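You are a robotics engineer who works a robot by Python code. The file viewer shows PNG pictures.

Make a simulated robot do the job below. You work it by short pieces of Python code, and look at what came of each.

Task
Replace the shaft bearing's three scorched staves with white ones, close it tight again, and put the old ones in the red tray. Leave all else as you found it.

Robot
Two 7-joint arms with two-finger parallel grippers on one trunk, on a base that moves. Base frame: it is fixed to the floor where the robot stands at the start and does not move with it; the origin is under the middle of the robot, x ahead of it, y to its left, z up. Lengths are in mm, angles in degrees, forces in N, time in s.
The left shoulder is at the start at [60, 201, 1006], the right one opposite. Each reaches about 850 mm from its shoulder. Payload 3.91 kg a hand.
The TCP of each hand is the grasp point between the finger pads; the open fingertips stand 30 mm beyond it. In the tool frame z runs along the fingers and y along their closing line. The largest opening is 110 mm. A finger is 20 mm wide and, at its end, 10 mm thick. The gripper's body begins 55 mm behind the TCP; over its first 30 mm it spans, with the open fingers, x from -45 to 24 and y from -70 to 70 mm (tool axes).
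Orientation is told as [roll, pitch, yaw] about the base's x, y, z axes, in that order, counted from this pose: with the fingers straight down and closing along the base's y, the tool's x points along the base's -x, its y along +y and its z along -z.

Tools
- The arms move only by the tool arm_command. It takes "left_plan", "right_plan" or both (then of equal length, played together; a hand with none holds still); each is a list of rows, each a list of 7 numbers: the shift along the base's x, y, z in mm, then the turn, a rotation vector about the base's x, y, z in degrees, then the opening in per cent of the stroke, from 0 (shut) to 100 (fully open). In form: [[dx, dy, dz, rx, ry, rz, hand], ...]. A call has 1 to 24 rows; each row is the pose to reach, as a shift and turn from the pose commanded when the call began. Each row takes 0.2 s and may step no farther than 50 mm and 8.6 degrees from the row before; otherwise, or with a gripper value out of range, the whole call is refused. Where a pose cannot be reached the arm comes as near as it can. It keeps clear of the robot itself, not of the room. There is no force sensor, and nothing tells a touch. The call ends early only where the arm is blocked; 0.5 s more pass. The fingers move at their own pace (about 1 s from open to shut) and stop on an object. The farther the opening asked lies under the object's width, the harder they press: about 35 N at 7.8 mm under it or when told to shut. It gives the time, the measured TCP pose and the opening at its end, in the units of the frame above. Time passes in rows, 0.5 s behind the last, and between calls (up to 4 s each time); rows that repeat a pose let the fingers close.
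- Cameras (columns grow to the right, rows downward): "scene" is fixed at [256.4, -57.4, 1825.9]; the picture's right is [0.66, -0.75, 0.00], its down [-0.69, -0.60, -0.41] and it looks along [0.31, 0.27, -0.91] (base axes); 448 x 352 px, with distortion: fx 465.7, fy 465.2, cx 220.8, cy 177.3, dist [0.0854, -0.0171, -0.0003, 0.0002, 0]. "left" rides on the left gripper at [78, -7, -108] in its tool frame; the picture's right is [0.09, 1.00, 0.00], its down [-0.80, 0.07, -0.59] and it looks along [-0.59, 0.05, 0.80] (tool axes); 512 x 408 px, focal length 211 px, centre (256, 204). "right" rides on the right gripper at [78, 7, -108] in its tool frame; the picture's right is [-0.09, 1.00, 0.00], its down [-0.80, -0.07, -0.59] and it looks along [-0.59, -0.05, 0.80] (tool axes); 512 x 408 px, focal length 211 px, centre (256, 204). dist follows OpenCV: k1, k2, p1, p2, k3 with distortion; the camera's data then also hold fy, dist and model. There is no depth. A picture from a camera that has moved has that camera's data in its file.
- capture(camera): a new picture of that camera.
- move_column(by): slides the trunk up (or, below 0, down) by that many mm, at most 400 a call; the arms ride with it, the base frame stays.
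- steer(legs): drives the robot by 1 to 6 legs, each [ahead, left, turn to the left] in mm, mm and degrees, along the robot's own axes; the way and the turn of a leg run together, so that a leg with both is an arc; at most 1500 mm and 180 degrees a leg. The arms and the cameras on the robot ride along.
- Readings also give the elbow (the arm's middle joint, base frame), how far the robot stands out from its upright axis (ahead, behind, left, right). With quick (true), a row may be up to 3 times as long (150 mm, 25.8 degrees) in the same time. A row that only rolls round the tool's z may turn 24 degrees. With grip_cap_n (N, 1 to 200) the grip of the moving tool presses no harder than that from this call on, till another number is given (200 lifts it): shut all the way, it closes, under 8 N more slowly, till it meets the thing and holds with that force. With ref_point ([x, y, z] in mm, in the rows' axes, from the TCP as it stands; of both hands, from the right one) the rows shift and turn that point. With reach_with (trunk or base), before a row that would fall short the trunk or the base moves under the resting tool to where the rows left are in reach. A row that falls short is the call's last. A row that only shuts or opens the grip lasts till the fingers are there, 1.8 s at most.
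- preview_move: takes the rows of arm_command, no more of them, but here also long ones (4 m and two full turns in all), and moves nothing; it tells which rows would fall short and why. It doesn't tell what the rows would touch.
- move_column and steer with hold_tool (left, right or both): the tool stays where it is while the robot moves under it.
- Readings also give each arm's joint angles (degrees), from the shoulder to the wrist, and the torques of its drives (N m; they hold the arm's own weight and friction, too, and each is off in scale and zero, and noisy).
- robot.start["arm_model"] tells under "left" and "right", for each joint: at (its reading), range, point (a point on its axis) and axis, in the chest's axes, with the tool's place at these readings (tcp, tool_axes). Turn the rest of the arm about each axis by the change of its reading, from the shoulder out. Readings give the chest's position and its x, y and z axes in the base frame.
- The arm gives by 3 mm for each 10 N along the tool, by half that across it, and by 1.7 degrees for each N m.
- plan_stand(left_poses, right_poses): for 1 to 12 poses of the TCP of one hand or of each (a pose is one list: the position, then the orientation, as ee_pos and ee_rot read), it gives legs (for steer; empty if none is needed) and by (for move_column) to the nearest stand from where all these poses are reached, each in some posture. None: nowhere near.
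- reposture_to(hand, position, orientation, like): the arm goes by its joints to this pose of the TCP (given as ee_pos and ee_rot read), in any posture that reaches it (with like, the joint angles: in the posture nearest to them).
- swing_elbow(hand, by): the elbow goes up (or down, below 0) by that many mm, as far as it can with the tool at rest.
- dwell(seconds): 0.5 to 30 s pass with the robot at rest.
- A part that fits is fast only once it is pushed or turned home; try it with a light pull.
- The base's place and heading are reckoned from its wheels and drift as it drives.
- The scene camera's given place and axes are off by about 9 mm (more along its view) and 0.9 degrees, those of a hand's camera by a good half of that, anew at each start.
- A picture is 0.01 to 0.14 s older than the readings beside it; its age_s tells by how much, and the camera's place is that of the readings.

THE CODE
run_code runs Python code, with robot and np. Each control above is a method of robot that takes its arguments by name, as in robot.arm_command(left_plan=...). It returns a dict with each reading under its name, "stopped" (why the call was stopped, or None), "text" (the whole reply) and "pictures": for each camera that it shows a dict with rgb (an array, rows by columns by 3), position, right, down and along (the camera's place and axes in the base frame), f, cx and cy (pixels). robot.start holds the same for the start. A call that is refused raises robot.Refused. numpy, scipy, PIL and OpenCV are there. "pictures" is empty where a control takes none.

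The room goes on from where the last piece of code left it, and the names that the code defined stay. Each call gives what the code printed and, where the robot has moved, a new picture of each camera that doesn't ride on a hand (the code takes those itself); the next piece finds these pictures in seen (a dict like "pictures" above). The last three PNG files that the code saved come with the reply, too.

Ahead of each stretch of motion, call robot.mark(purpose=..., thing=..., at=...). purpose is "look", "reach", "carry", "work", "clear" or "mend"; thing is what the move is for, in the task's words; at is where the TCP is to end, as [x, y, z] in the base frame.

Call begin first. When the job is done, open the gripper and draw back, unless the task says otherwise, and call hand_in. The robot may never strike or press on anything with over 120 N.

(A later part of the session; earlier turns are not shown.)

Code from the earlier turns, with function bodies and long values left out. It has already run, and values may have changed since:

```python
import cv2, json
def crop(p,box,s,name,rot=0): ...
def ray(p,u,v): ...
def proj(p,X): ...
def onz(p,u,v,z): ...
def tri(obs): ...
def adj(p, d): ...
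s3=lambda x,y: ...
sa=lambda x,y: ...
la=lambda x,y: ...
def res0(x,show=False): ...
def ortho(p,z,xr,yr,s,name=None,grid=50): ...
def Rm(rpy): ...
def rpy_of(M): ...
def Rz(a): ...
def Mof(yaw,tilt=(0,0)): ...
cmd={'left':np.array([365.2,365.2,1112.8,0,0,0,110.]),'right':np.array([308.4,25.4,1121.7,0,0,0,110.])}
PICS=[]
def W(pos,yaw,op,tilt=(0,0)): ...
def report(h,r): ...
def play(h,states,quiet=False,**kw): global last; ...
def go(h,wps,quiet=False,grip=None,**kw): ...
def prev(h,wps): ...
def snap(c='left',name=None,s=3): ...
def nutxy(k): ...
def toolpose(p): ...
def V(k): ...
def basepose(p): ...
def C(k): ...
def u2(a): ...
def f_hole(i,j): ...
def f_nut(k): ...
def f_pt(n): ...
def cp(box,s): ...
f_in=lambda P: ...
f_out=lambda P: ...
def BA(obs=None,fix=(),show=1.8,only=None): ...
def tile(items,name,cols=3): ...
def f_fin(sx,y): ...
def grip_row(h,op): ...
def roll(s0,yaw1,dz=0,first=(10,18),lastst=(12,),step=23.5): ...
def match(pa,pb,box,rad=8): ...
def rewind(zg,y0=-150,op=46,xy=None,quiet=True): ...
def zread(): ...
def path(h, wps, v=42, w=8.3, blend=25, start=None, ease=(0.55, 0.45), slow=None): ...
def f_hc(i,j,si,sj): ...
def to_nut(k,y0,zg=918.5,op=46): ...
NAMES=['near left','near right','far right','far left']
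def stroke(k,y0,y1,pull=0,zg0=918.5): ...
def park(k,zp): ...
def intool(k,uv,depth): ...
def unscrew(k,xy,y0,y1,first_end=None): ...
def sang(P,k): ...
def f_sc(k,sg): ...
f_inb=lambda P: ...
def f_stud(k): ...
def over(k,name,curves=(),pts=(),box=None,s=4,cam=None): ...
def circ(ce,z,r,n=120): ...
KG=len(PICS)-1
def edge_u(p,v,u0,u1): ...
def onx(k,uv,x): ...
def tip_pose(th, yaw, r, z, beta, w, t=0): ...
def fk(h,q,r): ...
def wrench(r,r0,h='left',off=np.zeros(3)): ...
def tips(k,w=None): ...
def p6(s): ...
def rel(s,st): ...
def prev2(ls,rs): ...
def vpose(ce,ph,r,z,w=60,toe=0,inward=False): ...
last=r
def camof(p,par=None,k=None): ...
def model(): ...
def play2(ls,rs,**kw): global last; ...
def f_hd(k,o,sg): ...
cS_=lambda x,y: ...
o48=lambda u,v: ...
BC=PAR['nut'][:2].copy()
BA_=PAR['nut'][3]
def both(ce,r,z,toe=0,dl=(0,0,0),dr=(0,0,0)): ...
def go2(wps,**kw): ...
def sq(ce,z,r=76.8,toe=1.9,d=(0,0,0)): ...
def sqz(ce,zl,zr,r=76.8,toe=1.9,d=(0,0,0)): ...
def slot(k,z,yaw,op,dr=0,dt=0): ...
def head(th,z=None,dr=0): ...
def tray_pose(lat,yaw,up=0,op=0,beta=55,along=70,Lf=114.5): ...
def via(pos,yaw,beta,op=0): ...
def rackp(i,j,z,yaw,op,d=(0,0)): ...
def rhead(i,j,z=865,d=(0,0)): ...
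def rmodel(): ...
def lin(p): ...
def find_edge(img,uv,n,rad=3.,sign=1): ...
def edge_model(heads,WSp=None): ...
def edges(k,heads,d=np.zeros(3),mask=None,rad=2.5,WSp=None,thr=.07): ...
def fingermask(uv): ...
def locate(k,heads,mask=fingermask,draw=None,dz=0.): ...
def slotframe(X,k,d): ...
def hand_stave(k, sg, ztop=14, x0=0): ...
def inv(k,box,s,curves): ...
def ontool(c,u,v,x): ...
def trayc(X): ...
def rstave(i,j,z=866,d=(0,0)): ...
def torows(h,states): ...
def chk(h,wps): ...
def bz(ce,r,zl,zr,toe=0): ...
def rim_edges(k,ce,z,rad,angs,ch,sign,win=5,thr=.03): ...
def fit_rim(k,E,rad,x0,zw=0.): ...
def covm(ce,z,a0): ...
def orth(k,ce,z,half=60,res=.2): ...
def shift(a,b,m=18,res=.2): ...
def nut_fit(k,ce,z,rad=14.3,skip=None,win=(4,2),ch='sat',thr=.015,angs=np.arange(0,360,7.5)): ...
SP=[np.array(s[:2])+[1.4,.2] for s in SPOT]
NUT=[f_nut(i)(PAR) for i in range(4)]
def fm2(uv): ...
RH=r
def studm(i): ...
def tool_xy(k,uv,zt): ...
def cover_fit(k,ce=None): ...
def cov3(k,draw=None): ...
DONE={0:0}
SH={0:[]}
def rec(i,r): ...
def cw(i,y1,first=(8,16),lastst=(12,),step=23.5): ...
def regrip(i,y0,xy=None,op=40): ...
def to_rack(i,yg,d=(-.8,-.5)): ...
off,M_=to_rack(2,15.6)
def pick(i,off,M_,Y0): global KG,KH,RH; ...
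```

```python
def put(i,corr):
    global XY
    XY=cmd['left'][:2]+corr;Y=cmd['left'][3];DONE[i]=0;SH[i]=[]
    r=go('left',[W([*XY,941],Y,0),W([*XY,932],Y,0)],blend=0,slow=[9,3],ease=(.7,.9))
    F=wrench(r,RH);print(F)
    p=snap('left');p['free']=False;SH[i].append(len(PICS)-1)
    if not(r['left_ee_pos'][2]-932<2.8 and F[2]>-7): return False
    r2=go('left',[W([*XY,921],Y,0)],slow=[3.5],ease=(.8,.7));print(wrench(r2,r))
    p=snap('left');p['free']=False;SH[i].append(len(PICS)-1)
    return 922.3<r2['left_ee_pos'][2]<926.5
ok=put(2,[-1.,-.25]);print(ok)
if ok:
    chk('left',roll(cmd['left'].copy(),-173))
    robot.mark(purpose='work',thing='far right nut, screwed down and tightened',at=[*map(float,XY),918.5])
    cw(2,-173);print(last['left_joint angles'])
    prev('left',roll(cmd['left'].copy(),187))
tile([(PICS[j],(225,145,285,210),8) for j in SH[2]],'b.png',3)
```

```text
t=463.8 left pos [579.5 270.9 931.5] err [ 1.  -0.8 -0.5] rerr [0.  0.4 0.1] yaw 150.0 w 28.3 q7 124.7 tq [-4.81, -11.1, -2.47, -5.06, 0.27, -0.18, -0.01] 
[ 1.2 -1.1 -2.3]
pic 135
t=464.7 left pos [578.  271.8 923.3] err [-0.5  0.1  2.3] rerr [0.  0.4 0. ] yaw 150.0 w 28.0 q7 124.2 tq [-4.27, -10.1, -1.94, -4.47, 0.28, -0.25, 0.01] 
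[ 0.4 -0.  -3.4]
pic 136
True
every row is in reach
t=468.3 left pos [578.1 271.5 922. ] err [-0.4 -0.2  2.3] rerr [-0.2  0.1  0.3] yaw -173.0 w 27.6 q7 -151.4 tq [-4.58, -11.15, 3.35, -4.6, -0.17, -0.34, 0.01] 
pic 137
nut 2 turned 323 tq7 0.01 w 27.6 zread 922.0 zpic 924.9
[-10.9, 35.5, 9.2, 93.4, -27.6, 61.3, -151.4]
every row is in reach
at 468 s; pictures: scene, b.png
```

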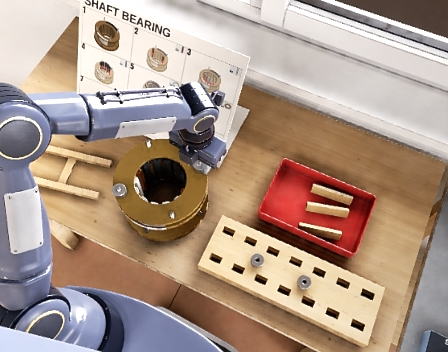

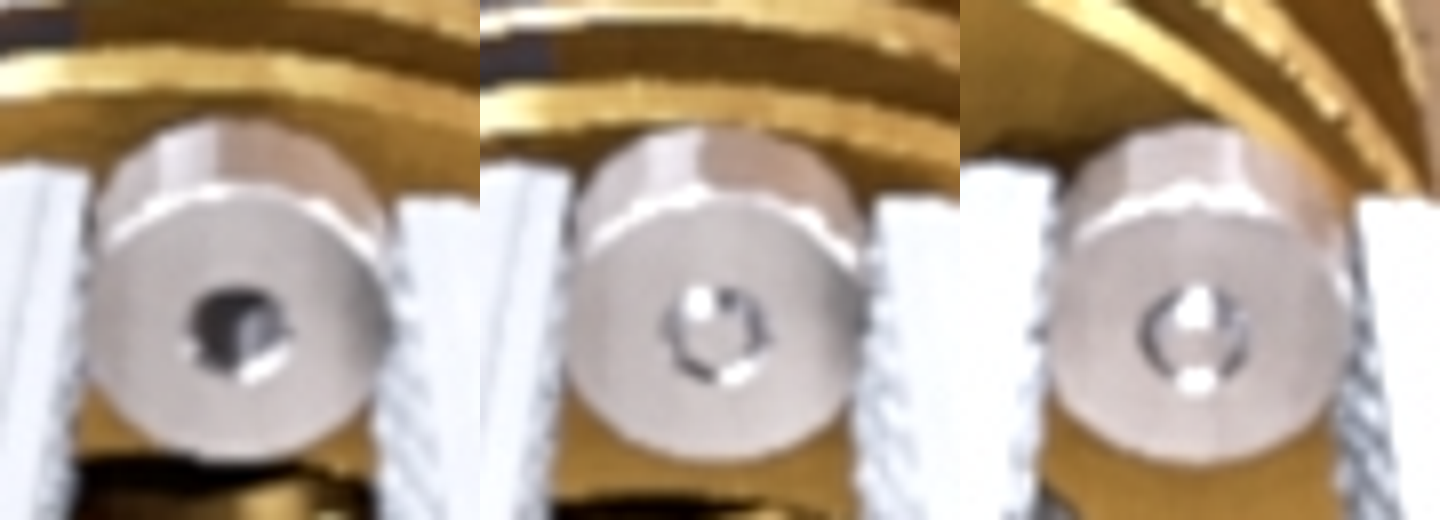

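```python
def full_strokes(i,n,y0,y1):
    for j in range(n):
        r=regrip(i,y0);print('grip',r['left_gripper_width'],r['left_joint angles'][6])
        r=cw(i,y1)
        if r['left_joint torques'][6]<-.15: break
full_strokes(2,3,187,-173)
tile([(PICS[j],(225,145,285,210),6) for j in SH[2][2:]],'b.png',4)
```

```text
grip 27.6 155.4
t=477.2 left pos [579.1 272.  921. ] err [ 0.6  0.3 -0.1] rerr [-0.   0.3  0.2] yaw -173.0 w 26.7 q7 -151.0 tq [-5.37, -13.48, 3.9, -4.59, 0.04, 0.14, -0.02] 
pic 138
nut 2 turned 683 tq7 -0.02 w 26.7 zread 921.0 zpic 923.6
grip 27.1 155.7
t=485.9 left pos [578.5 272.3 921.5] err [0.  0.6 1.8] rerr [-0.1  0.1  0.1] yaw -173.0 w 27.0 q7 -151.5 tq [-4.29, -11.65, 2.93, -4.9, -0.48, -0.39, 0.0] 
pic 139
nut 2 turned 1043 tq7 0.0 w 27.0 zread 921.5 zpic 923.6
grip 27.0 155.9
t=494.6 left pos [577.7 272.5 920.1] err [-0.8  0.8  1.8] rerr [-0.2  0.1  0.4] yaw -173.0 w 27.0 q7 -150.6 tq [-4.47, -12.86, 3.17, -5.08, -0.49, -0.01, -0.21] 
pic 140
nut 2 turned 1403 tq7 -0.21 w 27.0 zread 920.1 zpic 921.0
at 495 s; pictures: scene, b.png
```

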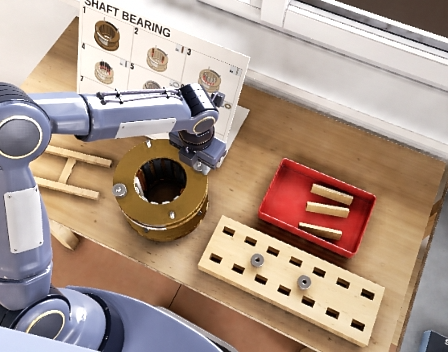

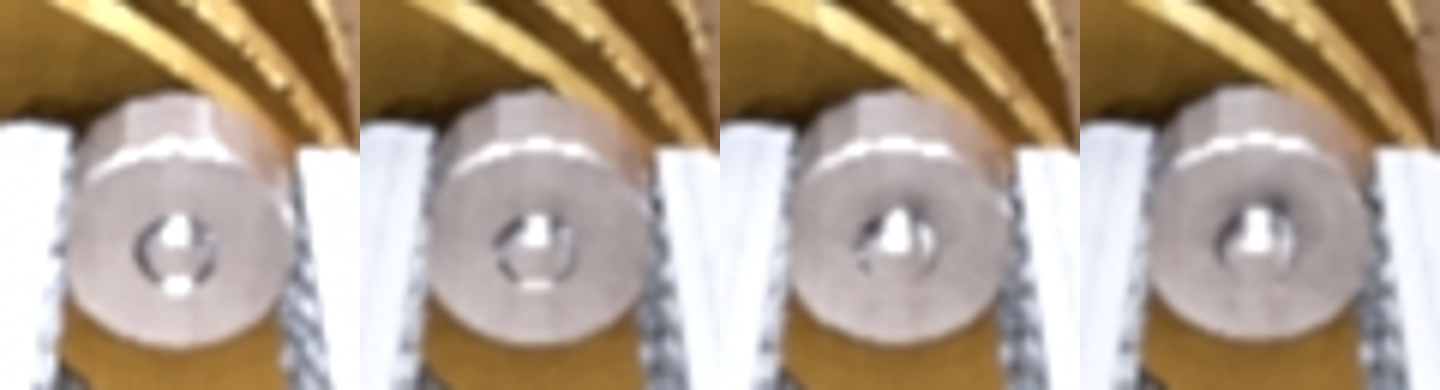

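```python
def tighten(i,back=135,first=25,nmax=7):
    r=regrip(i,cmd['left'][3]+back);w0=r['left_gripper_width'];print('grip',w0);pk=0;wmin=w0
    for j in range(nmax):
        a=first if j==0 else 15
        if cmd['left'][3]-a<-176: break
        r=cw(i,cmd['left'][3]-a,first=(),lastst=(),step=12.5 if a>20 else 7.5);t=-r['left_joint torques'][6];w=r['left_gripper_width']
        pk=max(pk,t)
        if wmin<27.4 and w>wmin+.6 and pk>.45: print('slipping, peak',pk);break
        wmin=min(wmin,w)
    return r
n0=len(SH[2]);tighten(2)
tile([(PICS[j],(230,150,280,210),6) for j in SH[2][n0-1:]],'b.png',4)
```

```text
grip 26.8
t=499.1 left pos [579.1 271.2 917.9] err [ 0.6 -0.5 -0.3] rerr [0.2 0.  0.5] yaw -63.0 w 26.8 q7 -52.7 tq [-4.69, -11.11, 1.57, -5.0, -0.39, 0.08, -0.21] 
pic 141
nut 2 turned 1428 tq7 -0.21 w 26.8 zread 917.9 zpic 919.1
t=499.9 left pos [578.9 271.2 917.9] err [ 0.4 -0.5 -0.3] rerr [0.1 0.1 0.9] yaw -78.0 w 26.8 q7 -65.4 tq [-4.35, -12.46, 1.77, -5.29, -0.78, 0.22, -0.55] 
pic 142
nut 2 turned 1443 tq7 -0.55 w 26.8 zread 917.9 zpic 919.1
t=500.7 left pos [578.1 270.9 918.6] err [-0.4 -0.8  0.5] rerr [ 0.3 -0.   1.1] yaw -93.0 w 27.6 q7 -78.1 tq [-4.92, -12.5, 2.22, -5.55, -0.78, 0.15, -0.57] 
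pic 143
nut 2 turned 1458 tq7 -0.57 w 27.6 zread 918.6 zpic 919.4
slipping, peak 0.57
at 501 s; pictures: scene, b.png
```

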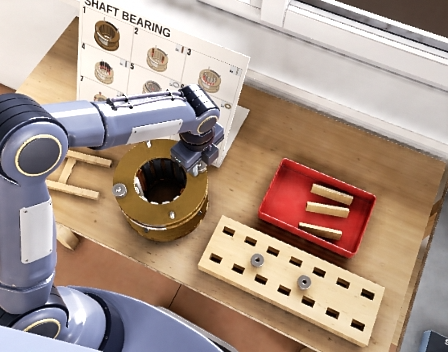

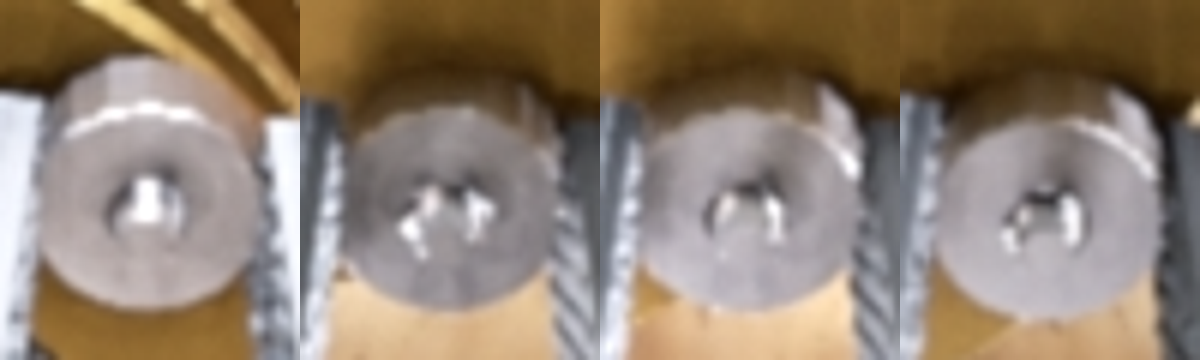

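```python
off,M_=to_rack(1,25,d=(-.3,-.3))
assert np.linalg.norm(off)<3.5
import shutil;shutil.copy('a.png','c.png')
pick(1,off,M_,145)
```

```text
every row is in reach
t=505.0 left pos [519.6  47.2 849.3] err [ 0.3 -0.9 -0.7] rerr [0.2 0.2 0.2] yaw 25.0 w 45.8 q7 48.0 tq [-4.42, -13.43, -0.57, -4.47, 0.11, 0.02, 0.03] 
pic 144
[518.7  48.6  14.3] 0.61 48 nut - tcp [-1.3  0.3] in tool [1.  0.8 0. ]
every row is in reach
t=507.0 left pos [520.   48.1 830. ] err [ 1.7 -0.3 -0.3] rerr [0.3 0.4 0.3] yaw 25.0 w 27.3 q7 47.7 tq [-3.47, -13.45, -0.3, -3.45, -0.04, -0.02, 0.02] 
pic 145
t=511.0 left pos [456.  237.3 957.2] err [ 0.5 -0.6 -0.8] rerr [-0.3  0.1  0.2] yaw 145.0 w 27.3 q7 130.5 tq [-2.78, -6.11, -1.54, -4.81, 0.05, -0.08, -0.03] 
pic 146
nut in hand [ 0.5 -0.5 -0. ] 0.31 grip height 33.967071589355555 tcp-stud(model) [ 0.2 -0.  59.6] cover seen off by [-1.4  1.1 -0.7] 0.22 107 34
at 511 s; pictures: scene, c.png, a.png, b.png
```

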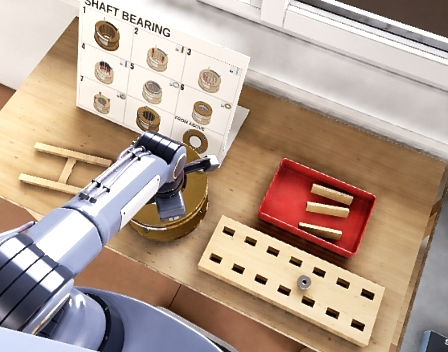

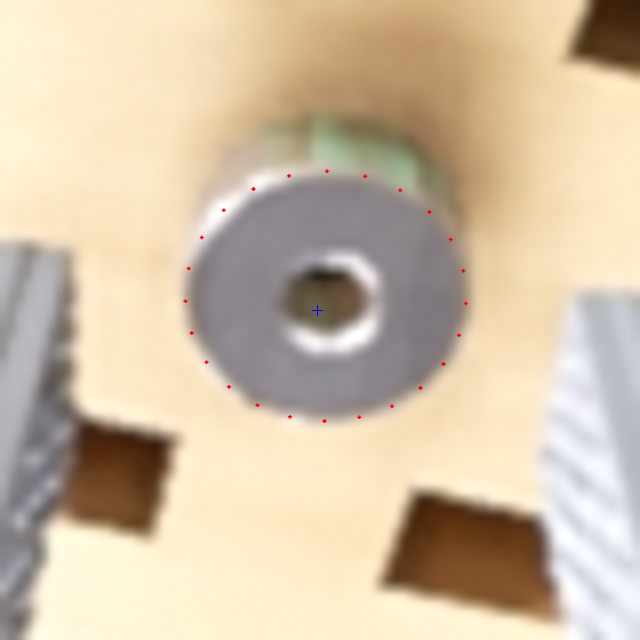

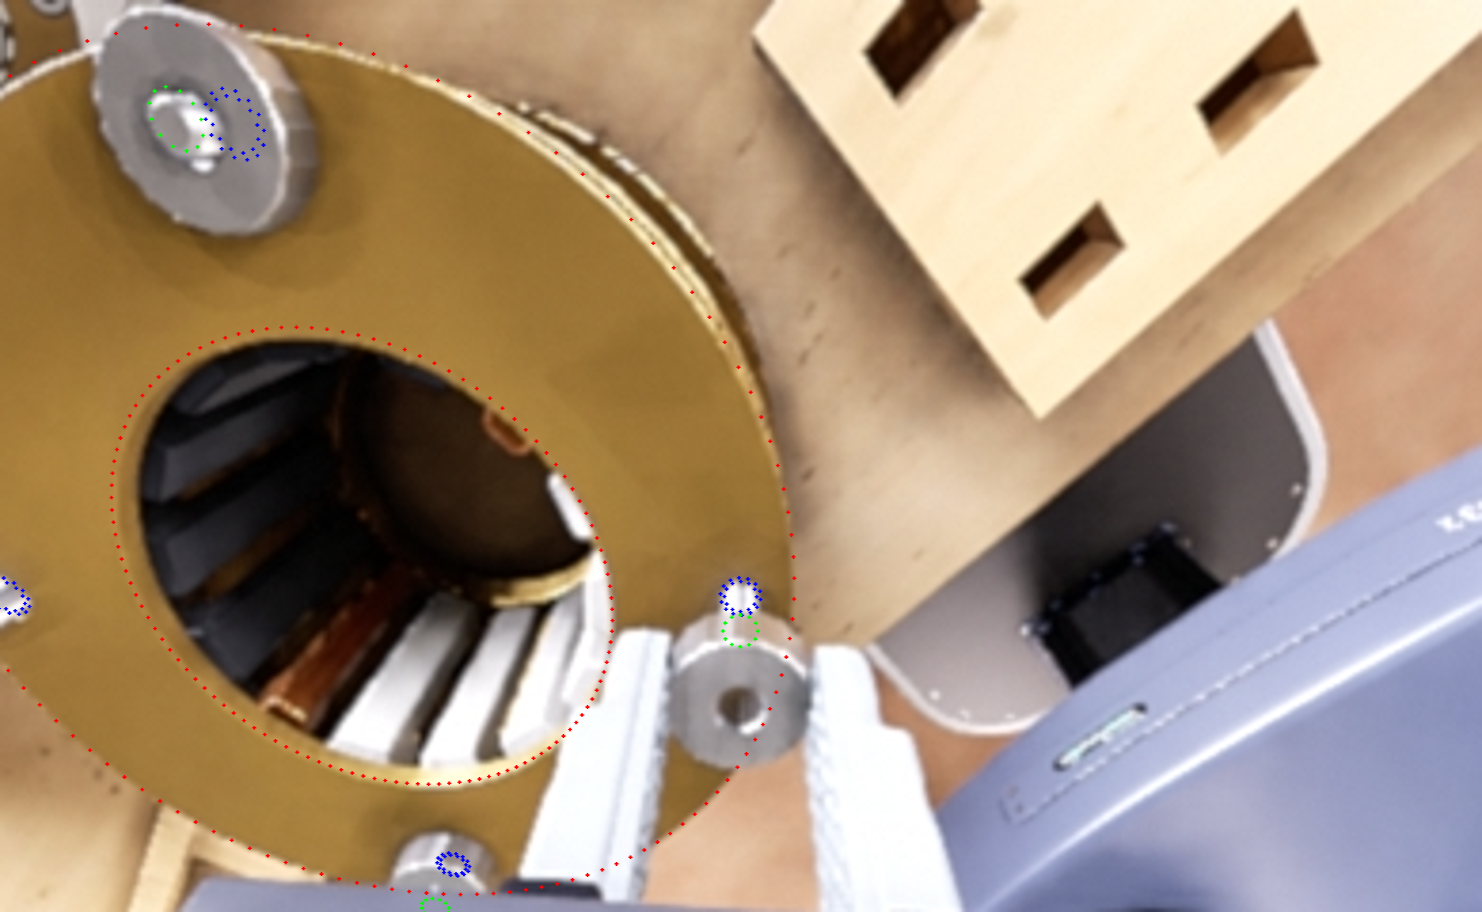

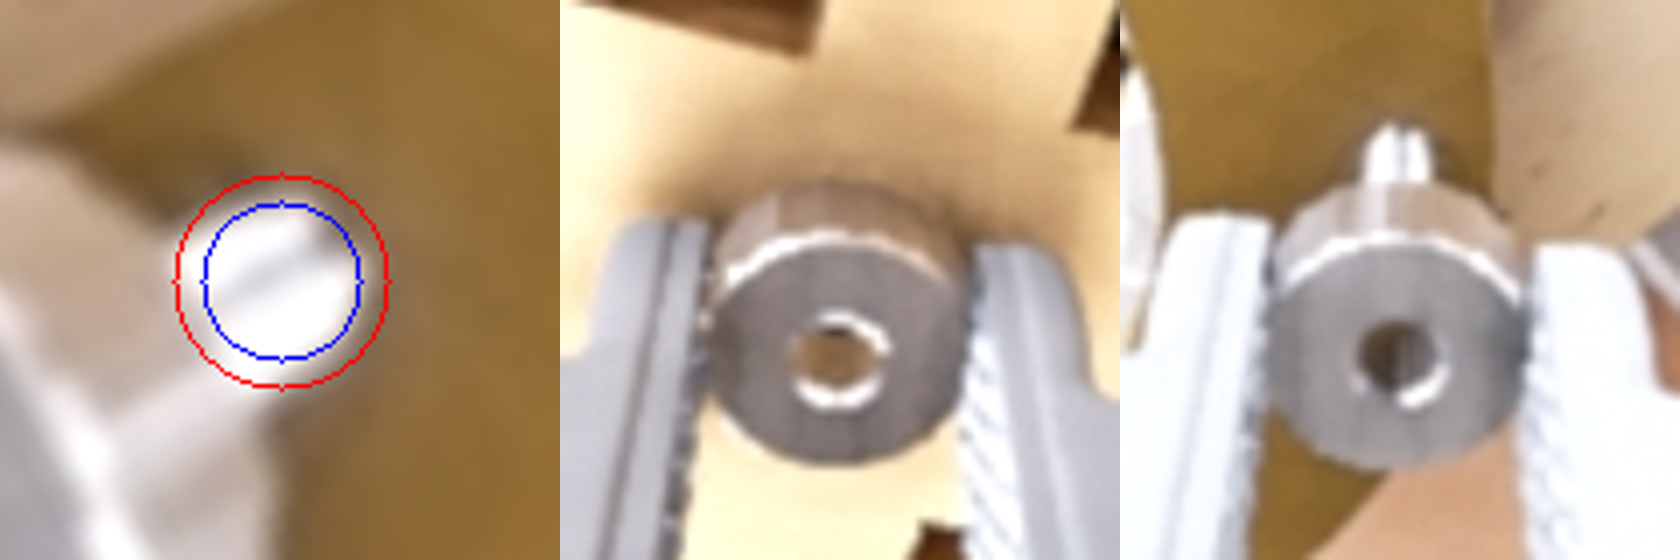

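```python
ok=put(1,[-.7,.3]);print(ok)
if ok:
    chk('left',roll(cmd['left'].copy(),-180))
    robot.mark(purpose='work',thing='near right nut, screwed down and tightened',at=[*map(float,XY),918.5])
    cw(1,-180);print(last['left_joint angles'])
    chk('left',roll(cmd['left'].copy(),180))
    full_strokes(1,3,180,-180)
tile([(PICS[j],(225,145,285,210),6) for j in SH[1]],'b.png',3)
```

```text
t=512.5 left pos [454.5 238.3 932. ] err [-0.3  0.1  0. ] rerr [-0.2  0.   0.1] yaw 145.0 w 27.3 q7 128.5 tq [-2.98, -6.32, -1.49, -4.51, 0.07, -0.07, 0.0] 
[-0.2 -0.1 -0.5]
pic 147
t=513.5 left pos [455.4 238.3 923.1] err [0.6 0.1 2.1] rerr [-0.2  0.   0.2] yaw 145.0 w 27.3 q7 127.8 tq [-2.18, -4.75, -0.39, -3.15, 0.22, -0.49, 0.01] 
[  2.1  -1.  -10.4]
pic 148
True
every row is in reach
t=517.1 left pos [453.7 236.9 923.5] err [-1.1 -1.3  3.8] rerr [-0.1 -0.   0.4] yaw -180.0 w 26.8 q7 -149.5 tq [-1.89, -6.27, 1.57, -3.04, -0.47, 0.05, 0.02] 
pic 149
nut 1 turned 325 tq7 0.02 w 26.8 zread 923.5 zpic 923.3
[-21.4, 20.3, 4.4, 119.1, -24.8, 52.4, -149.5]
every row is in reach
grip 27.0 154.4
t=526.0 left pos [453.9 237.2 922. ] err [-0.9 -1.   0.9] rerr [-0.2  0.3  0.1] yaw -180.0 w 27.0 q7 -149.7 tq [-2.84, -8.34, 2.43, -5.36, -0.37, 0.16, -0.04] 
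pic 150
nut 1 turned 685 tq7 -0.04 w 27.0 zread 922.0 zpic 922.1
grip 27.0 155.0
t=535.2 left pos [454.6 238.1 920.5] err [-0.2 -0.1  0.8] rerr [-0.1  0.2  0.2] yaw -180.0 w 27.0 q7 -149.1 tq [-2.78, -7.51, 2.25, -4.53, -0.38, 0.09, -0.02] 
pic 151
nut 1 turned 1045 tq7 -0.02 w 27.0 zread 920.5 zpic 921.3
grip 27.0 155.3
t=544.3 left pos [454.8 237.3 919.1] err [ 0.  -0.9  0.8] rerr [ 0.   0.1 -0.3] yaw -180.0 w 27.0 q7 -149.1 tq [-2.27, -7.92, 1.86, -3.99, -0.56, 0.47, -0.03] 
pic 152
nut 1 turned 1405 tq7 -0.03 w 27.0 zread 919.1 zpic 919.6
at 544 s; pictures: scene, b.png
```

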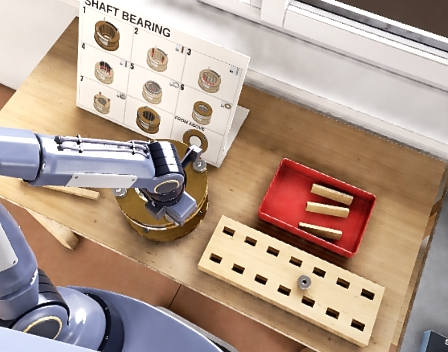

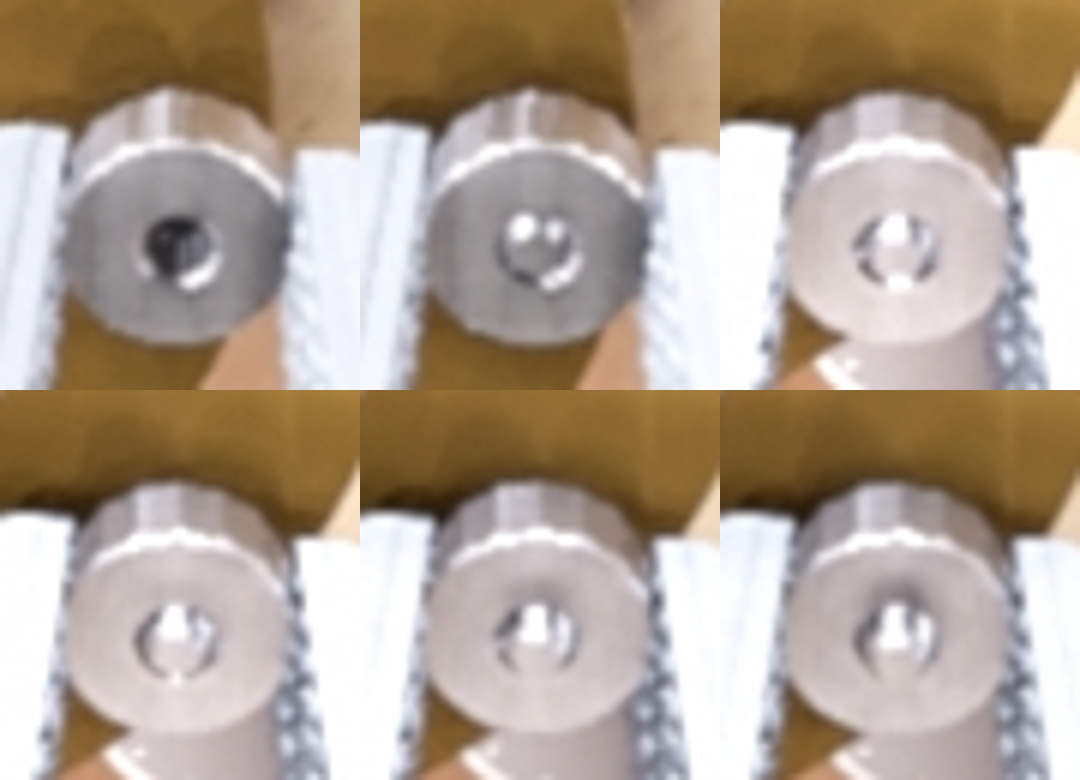

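```python
def tighten(i,back=180,first=45,nmax=8,ymin=-180):
    r=regrip(i,cmd['left'][3]+back);w0=r['left_gripper_width'];print('grip',w0);pk=0;wmin=w0;a=first
    for j in range(nmax):
        if cmd['left'][3]-a<ymin: print('out of range');break
        r=cw(i,cmd['left'][3]-a,first=(),lastst=(),step=15 if a>25 else 10);t=-r['left_joint torques'][6];w=r['left_gripper_width']
        pk=max(pk,t)
        if wmin<27.4 and w>wmin+.6 and pk>.45: print('slipping, peak',pk);break
        wmin=min(wmin,w);a=45 if pk<.12 else 25 if pk<.35 else 16
    return r
n0=len(SH[1]);tighten(1)
tile([(PICS[j],(230,150,280,210),6) for j in SH[1][n0-1:]],'b.png',4)
```

```text
grip 27.0
t=548.6 left pos [455.1 237.5 917.8] err [ 0.3 -0.7 -0.4] rerr [ 0.2 -0.2  0.5] yaw -45.0 w 27.0 q7 -23.6 tq [-2.51, -6.95, 1.17, -4.48, -0.59, 0.69, -0.11] 
pic 153
nut 1 turned 1450 tq7 -0.11 w 27.0 zread 917.8 zpic 917.6
t=549.5 left pos [454.5 238.6 917.3] err [-0.3  0.4 -0.7] rerr [0.  0.  0.5] yaw -90.0 w 28.6 q7 -65.4 tq [-3.67, -7.76, 2.6, -4.83, -0.32, -0.01, -0.22] 
pic 154
nut 1 turned 1495 tq7 -0.22 w 28.6 zread 917.3 zpic 919.4
t=550.9 left pos [455.  238.6 917.6] err [ 0.2  0.4 -0.3] rerr [-0.3 -0.1  0.9] yaw -115.0 w 27.4 q7 -88.1 tq [-5.09, -6.95, 3.73, -2.42, 0.24, 0.3, -0.48] 
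pic 155
nut 1 turned 1520 tq7 -0.48 w 27.4 zread 917.6 zpic 919.3
t=551.7 left pos [452.8 237.  918.3] err [-2.  -1.2  0.5] rerr [-0.1 -0.1  0.8] yaw -131.0 w 29.2 q7 -102.3 tq [-3.21, -6.12, 2.76, -3.37, -0.26, 0.07, -0.32] 
pic 156
nut 1 turned 1536 tq7 -0.32 w 29.2 zread 918.3 zpic 919.0
slipping, peak 0.48
at 552 s; pictures: scene, b.png
```

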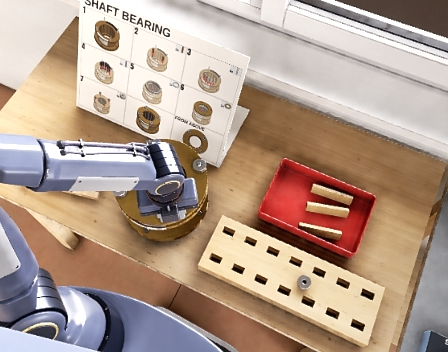

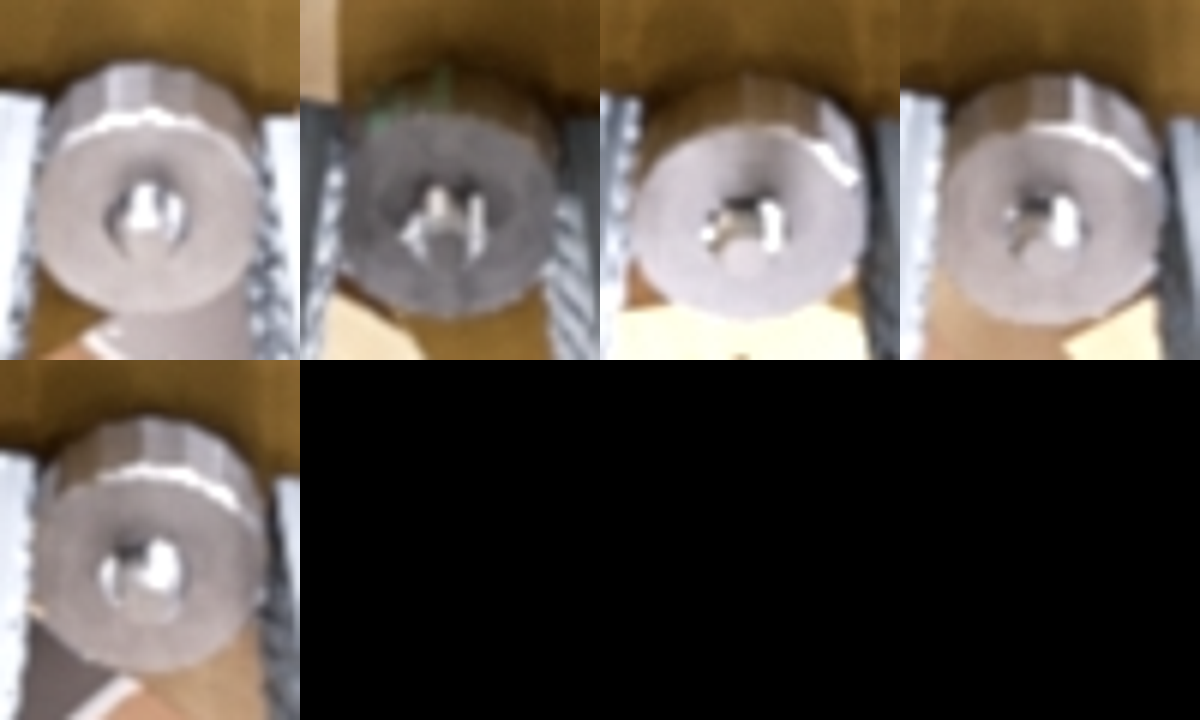

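```python
off,M_=to_rack(3,5,d=(-.3,-.3))
assert np.linalg.norm(off)<3.5
shutil.copy('a.png','c.png')
pick(3,off,M_,160)
```

```text
every row is in reach
t=557.1 left pos [548.6 -58.4 850.5] err [ 0.2 -0.9  0.5] rerr [0.  0.  0.1] yaw 5.0 w 46.0 q7 39.3 tq [-4.41, -16.98, -0.43, -4.87, 0.07, -0.06, 0.03] 
pic 157
[548.7 -57.4  14.2] 0.64 48 nut - tcp [-0.2  0.6] in tool [ 0.1  0.6 -0. ]
every row is in reach
t=558.9 left pos [548.  -56.7 828.6] err [-0.5  0.2 -1.7] rerr [-0.   0.2 -0.1] yaw 5.0 w 28.4 q7 38.9 tq [-4.16, -17.2, -0.25, -5.19, 0.03, 0.0, 0.02] 
pic 158
t=563.5 left pos [546.1 396.2 957.2] err [ 0.6  0.3 -0.8] rerr [-0.3  0.1  0.1] yaw 160.0 w 28.4 q7 122.3 tq [-4.86, -9.66, -2.0, -4.98, 0.02, -0.08, -0.02] 
pic 159
nut in hand [ 1.2 -0.3  0. ] 0.49 grip height 32.03756433909223 tcp-stud(model) [-0.7  0.2 59.4] cover seen off by [-2.3 -0.7 -1.6] 0.21 106 44
at 564 s; pictures: scene, c.png, a.png, b.png
```

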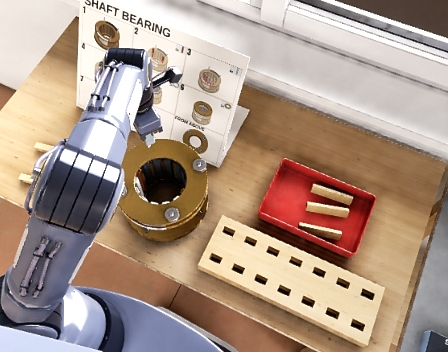

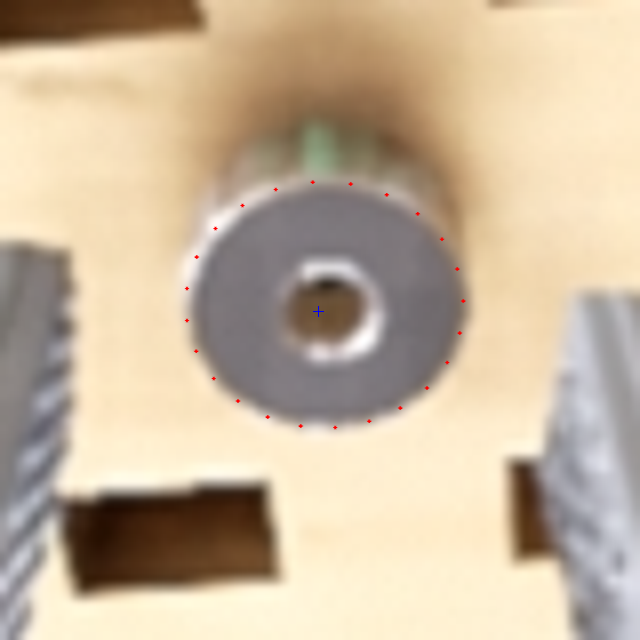

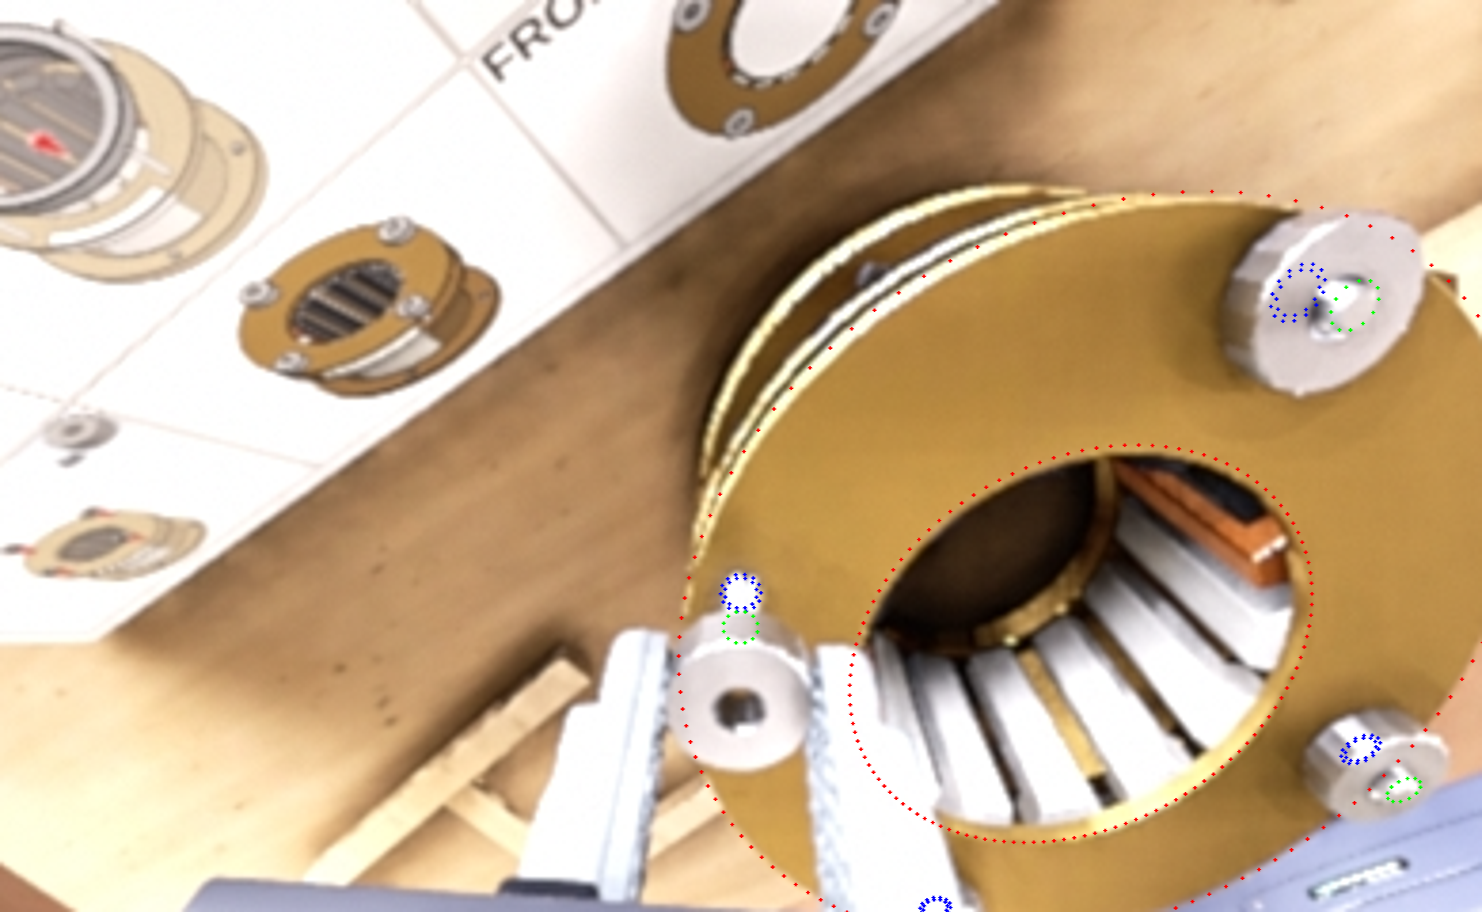

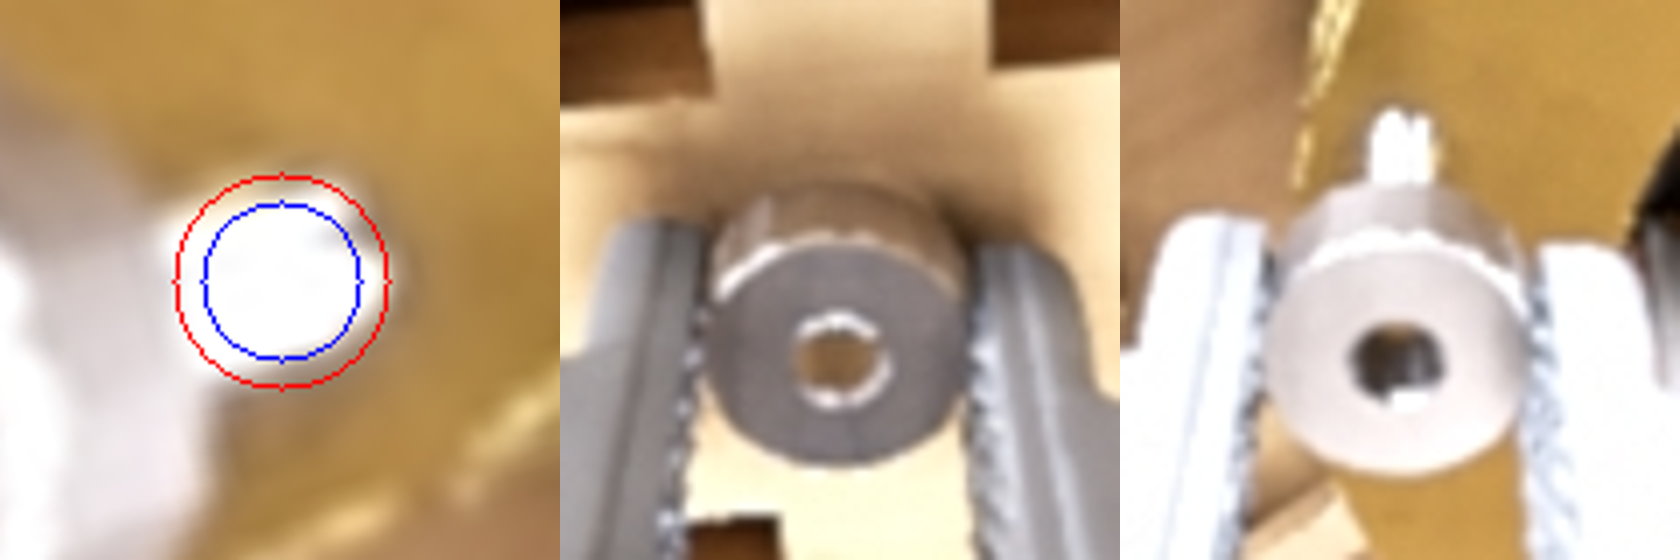

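```python
ok=put(3,[.3,-.3]);print(ok)
if ok:
    chk('left',roll(cmd['left'].copy(),-163))
    robot.mark(purpose='work',thing='far left nut, screwed down and tightened',at=[*map(float,XY),918.5])
    r=cw(3,-163);print(last['left_joint angles'])
    y0=197 if r['left_gripper_width']<27.8 else 214
    chk('left',roll(cmd['left'].copy(),y0))
    full_strokes(3,1,y0,-163)
    full_strokes(3,2,197,-163)
tile([(PICS[j],(225,145,285,210),6) for j in SH[3]],'b.png',3)
```

```text
t=565.2 left pos [544.5 395.4 931.6] err [-1.3 -0.2 -0.4] rerr [-0.   0.2  0.1] yaw 160.0 w 28.4 q7 121.1 tq [-5.38, -9.21, -1.06, -5.22, 0.7, -0.39, -0.03] 
[ 2.8 -2.3 -2.8]
pic 160
t=566.2 left pos [544.1 395.5 923. ] err [-1.7 -0.1  2. ] rerr [-0.1  0.   0.2] yaw 160.0 w 27.8 q7 119.7 tq [-4.94, -8.3, -0.54, -4.88, 0.74, -0.27, 0.01] 
[-0.2 -0.4 -2.3]
pic 161
True
every row is in reach
t=569.8 left pos [545.9 396.2 921.8] err [0.1 0.6 2.1] rerr [0.1 0.3 0.4] yaw -163.0 w 26.8 q7 -158.9 tq [-5.73, -9.91, 3.86, -4.79, 0.07, -0.64, -0.03] 
pic 162
nut 3 turned 323 tq7 -0.03 w 26.8 zread 921.8 zpic 923.6
[2.3, 27.6, 5.3, 96.6, -26.4, 59.7, -158.9]
every row is in reach
grip 26.8 150.7
t=579.6 left pos [544.8 395.7 919.6] err [-1.   0.1 -1.5] rerr [-0.1 -0.1  0.2] yaw -163.0 w 26.8 q7 -159.3 tq [-5.64, -12.59, 3.2, -3.56, 0.23, 0.64, 0.07] 
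pic 163
nut 3 turned 683 tq7 0.07 w 26.8 zread 919.6 zpic 922.2
grip 26.8 151.3
t=588.6 left pos [545.9 394.8 919.4] err [ 0.1 -0.8 -0.3] rerr [-0.2 -0.2 -0.1] yaw -163.0 w 26.8 q7 -159.1 tq [-5.06, -13.23, 3.98, -3.95, 0.19, 0.53, -0.02] 
pic 164
nut 3 turned 1043 tq7 -0.02 w 26.8 zread 919.4 zpic 921.9
grip 26.8 150.9
t=597.9 left pos [545.4 395.1 918.5] err [-0.4 -0.5  0.2] rerr [-0.1 -0.  -0. ] yaw -163.0 w 26.8 q7 -158.8 tq [-5.87, -12.08, 4.56, -5.3, 0.22, -0.23, 0.01] 
pic 165
nut 3 turned 1403 tq7 0.01 w 26.8 zread 918.5 zpic 930.6
at 598 s; pictures: scene, b.png
```

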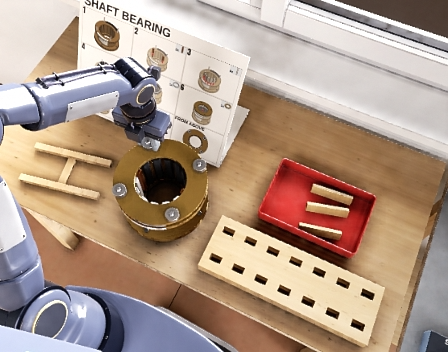

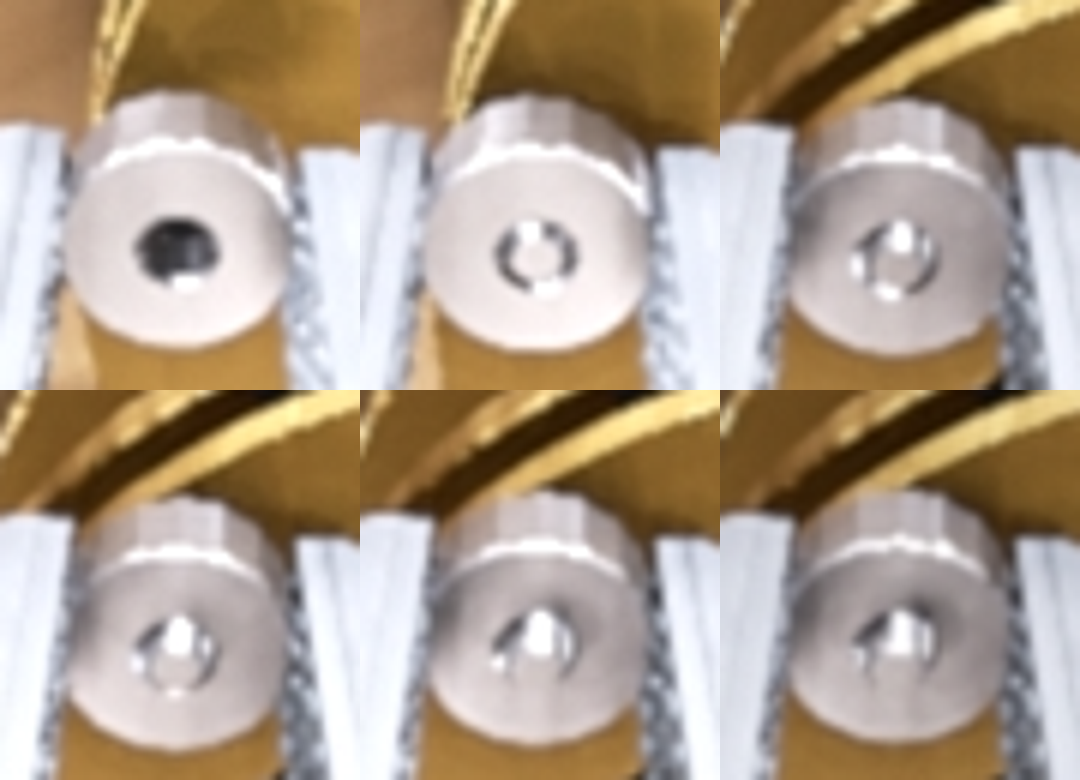

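```python
def tighten(i,back=180,first=45,nmax=8,ymin=-165):
    r=regrip(i,cmd['left'][3]+back);w0=r['left_gripper_width'];print('grip',w0);pk=0;wmin=w0;a=first
    for j in range(nmax):
        if cmd['left'][3]-a<ymin: print('out of range');break
        r=cw(i,cmd['left'][3]-a,first=(),lastst=(),step=15 if a>25 else 10);t=-r['left_joint torques'][6];w=r['left_gripper_width']
        pk=max(pk,t)
        if wmin<27.4 and w>wmin+.6 and pk>.15: print('slipping, peak',pk);break
        wmin=min(wmin,w);a=30 if pk<.08 else 20 if pk<.35 else 15
    return r
n0=len(SH[3]);tighten(3)
tile([(PICS[j],(230,150,280,210),6) for j in SH[3][n0-1:]],'b.png',4)
```

```text
grip 26.8
t=602.4 left pos [545.6 395.3 918.3] err [-0.2 -0.3  0.1] rerr [ 0.4 -0.1  0.4] yaw -28.0 w 26.8 q7 -35.0 tq [-5.19, -9.53, 1.53, -3.8, -0.29, 0.31, -0.06] 
pic 166
nut 3 turned 1448 tq7 -0.06 w 26.8 zread 918.3 zpic 920.5
t=603.2 left pos [544.5 395.1 919.5] err [-1.3 -0.5  1.4] rerr [ 0.2 -0.1  0.7] yaw -58.0 w 28.4 q7 -61.5 tq [-5.05, -10.62, 2.95, -3.82, -0.24, 0.16, -0.49] 
pic 167
nut 3 turned 1478 tq7 -0.49 w 28.4 zread 919.5 zpic 920.0
slipping, peak 0.49
at 603 s; pictures: scene, b.png
```

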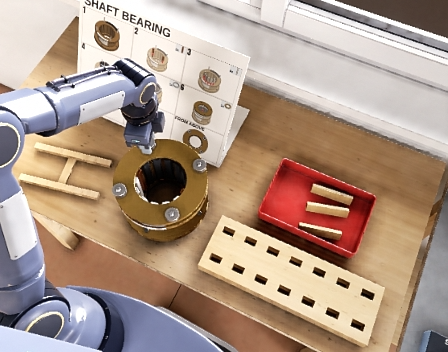

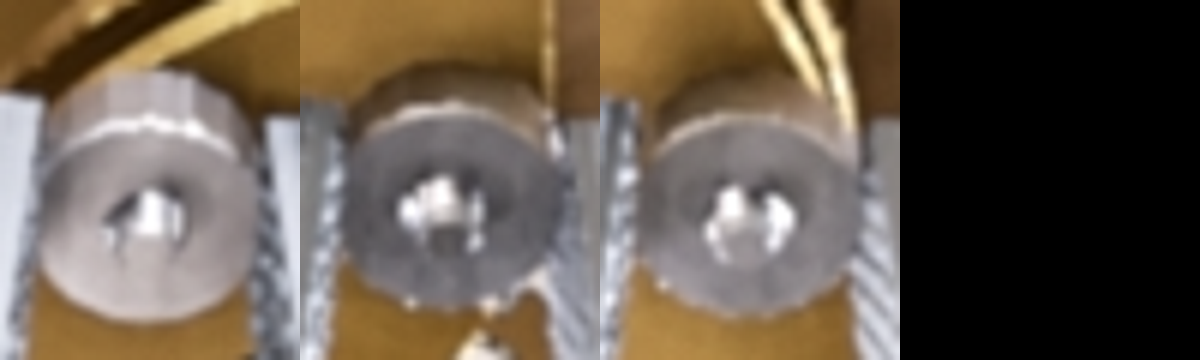

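```python
def retight(i,xy,yaw):
    c=cmd['left'].copy();o=grip_row('left',44);dy=yaw-c[3]
    wps=[W([c[0],c[1],950],c[3]+.15*dy,44),W([*xy,950],yaw-.1*dy,44),W([*xy,918.3],yaw,44)]
    chk('left',wps)
    robot.mark(purpose='clear',thing='tightened nut',at=[float(c[0]),float(c[1]),950.])
    play('left',[o],True)
    robot.mark(purpose='reach',thing=NAMES[i]+' nut of the shaft bearing',at=[*map(float,xy),918.3])
    rows=path('left',wps,blend=[10,12],slow=[18,40,13]);g=rows[-1].copy();g[6]=0
    r=play('left',rows+[g]);rec(i,r)
    robot.mark(purpose='work',thing=NAMES[i]+' nut, final tightening',at=[*map(float,xy),918.3])
    wmin=r['left_gripper_width'];pk=0
    for j in range(5):
        r=cw(i,cmd['left'][3]-12,first=(),lastst=(),step=6);t=-r['left_joint torques'][6];w=r['left_gripper_width'];pk=max(pk,t)
        if wmin<27.5 and w>wmin+.6 and pk>.3: print('slipping, peak',pk);break
        wmin=min(wmin,w)
n0=len(SH[2]);retight(2,NUT[2][:2]+[-.8,-.3],-42)
tile([(PICS[j],(230,150,280,210),6) for j in SH[2][n0-1:]],'b.png',4)
```

```text
every row is in reach
t=607.2 left pos [578.1 271.4 918.7] err [-0.6 -0.2  0.4] rerr [0.2 0.1 0.2] yaw -42.0 w 26.9 q7 -31.7 tq [-5.56, -10.79, 3.01, -4.01, 0.67, 0.83, -0.05] 
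pic 168
nut 2 turned 1458 tq7 -0.05 w 26.9 zread 918.7 zpic 919.6
t=608.0 left pos [578.7 271.7 919.1] err [0.  0.1 0.8] rerr [ 0.3 -0.1  1.6] yaw -54.0 w 27.0 q7 -40.9 tq [-6.44, -11.53, 3.6, -4.87, -0.21, 0.36, -0.67] 
pic 169
nut 2 turned 1470 tq7 -0.67 w 27.0 zread 919.1 zpic 919.5
t=608.6 left pos [578.6 272.2 919.1] err [-0.1  0.6  0.9] rerr [ 0.4 -0.   1.4] yaw -66.0 w 28.6 q7 -51.5 tq [-7.34, -12.18, 3.98, -3.77, 0.36, 0.38, -0.4] 
pic 170
nut 2 turned 1482 tq7 -0.4 w 28.6 zread 919.1 zpic 919.6
slipping, peak 0.67
at 609 s; pictures: scene, b.png
```

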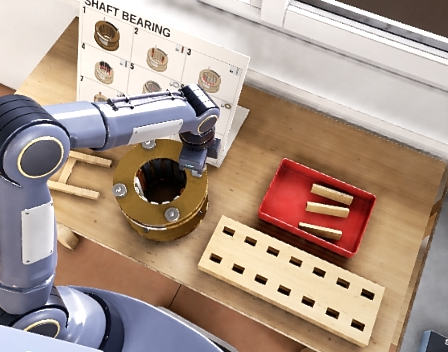

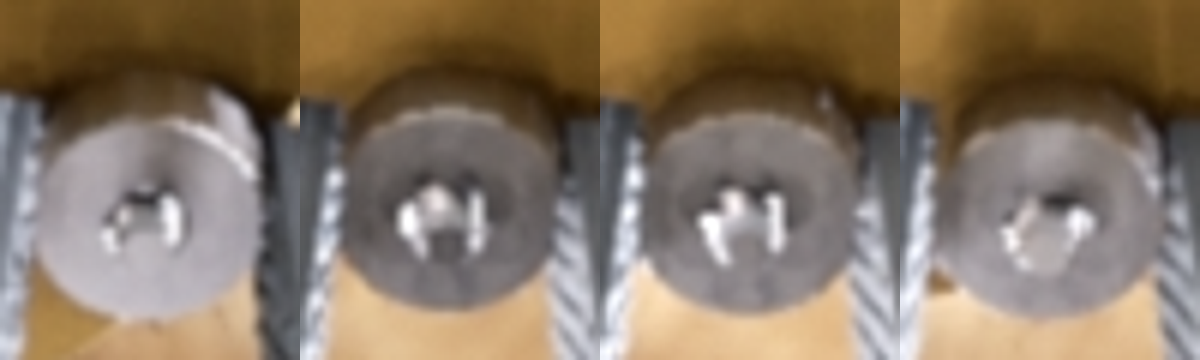

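```python
n0=len(SH[0]);retight(0,NUT[0][:2]+[-.4,0],-70.6)
tile([(PICS[j],(230,150,280,210),6) for j in SH[0][n0-1:]],'b.png',4)
```

```text
every row is in reach
t=612.9 left pos [419.2 363.3 919.6] err [-1.9  1.4  1.3] rerr [ 0.2 -0.   0.3] yaw -70.6 w 27.3 q7 -65.4 tq [-3.52, -5.57, 2.76, -2.95, 0.28, 0.21, -0.06] 
pic 171
nut 0 turned 1508 tq7 -0.06 w 27.3 zread 919.6 zpic 924.4
t=613.7 left pos [421.6 361.6 919.5] err [ 0.5 -0.3  1.2] rerr [ 0.2 -0.2  0.9] yaw -82.6 w 28.7 q7 -76.5 tq [-2.56, -5.25, 2.47, -3.49, -0.27, 0.47, -0.42] 
pic 172
nut 0 turned 1520 tq7 -0.42 w 28.7 zread 919.5 zpic 923.2
slipping, peak 0.42
at 614 s; pictures: scene, b.png
```

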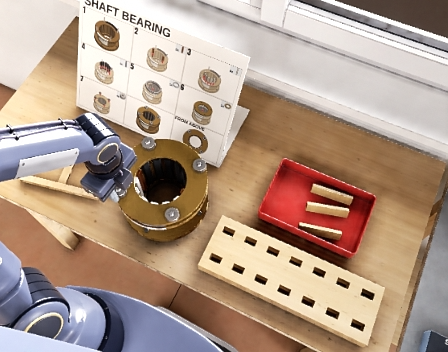

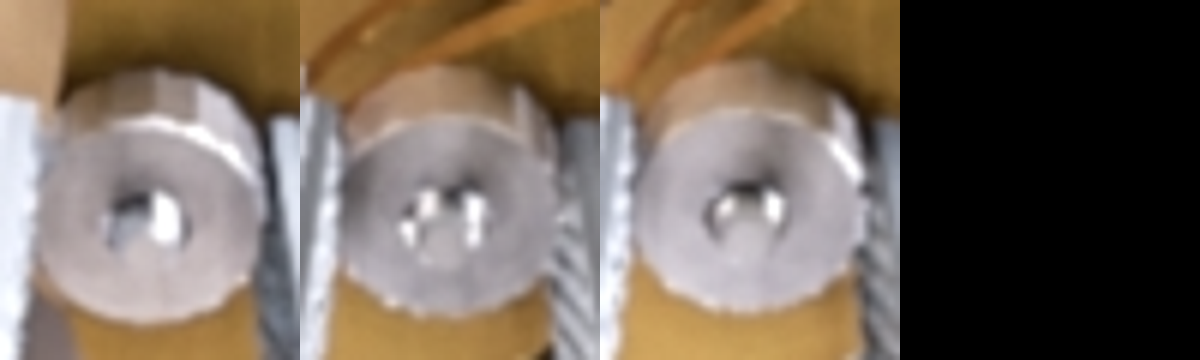

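```python
c=cmd['left'].copy()
wps=[W([c[0],c[1],975],c[3]+4,60),W([375,470,1085],-50,100)]
chk('left',wps)
robot.mark(purpose='clear',thing='shaft bearing',at=[375.,470.,1085.])
play('left',[grip_row('left',46)],True)
r=go('left',wps,blend=[25],slow=[22,40])
pl=snap('left','a.png',3);ps=snap('scene','b.png',3)
s0=robot.start['pictures']['scene']
tile([(s0,(100,130,230,250),6),(ps,(100,130,230,250),6)],'c.png',2)
```

```text
every row is in reach
t=617.0 left pos [ 373.9  472.  1085.2] err [-1.1  2.   0.2] rerr [-0.1 -0.3  0.2] yaw -50.0 w 99.8 q7 -66.7 tq [-2.08, -2.18, 3.37, -5.72, -0.11, 0.1, -0.03] 
pic 173
pic 174
at 617 s; pictures: scene, a.png, b.png, c.png
```

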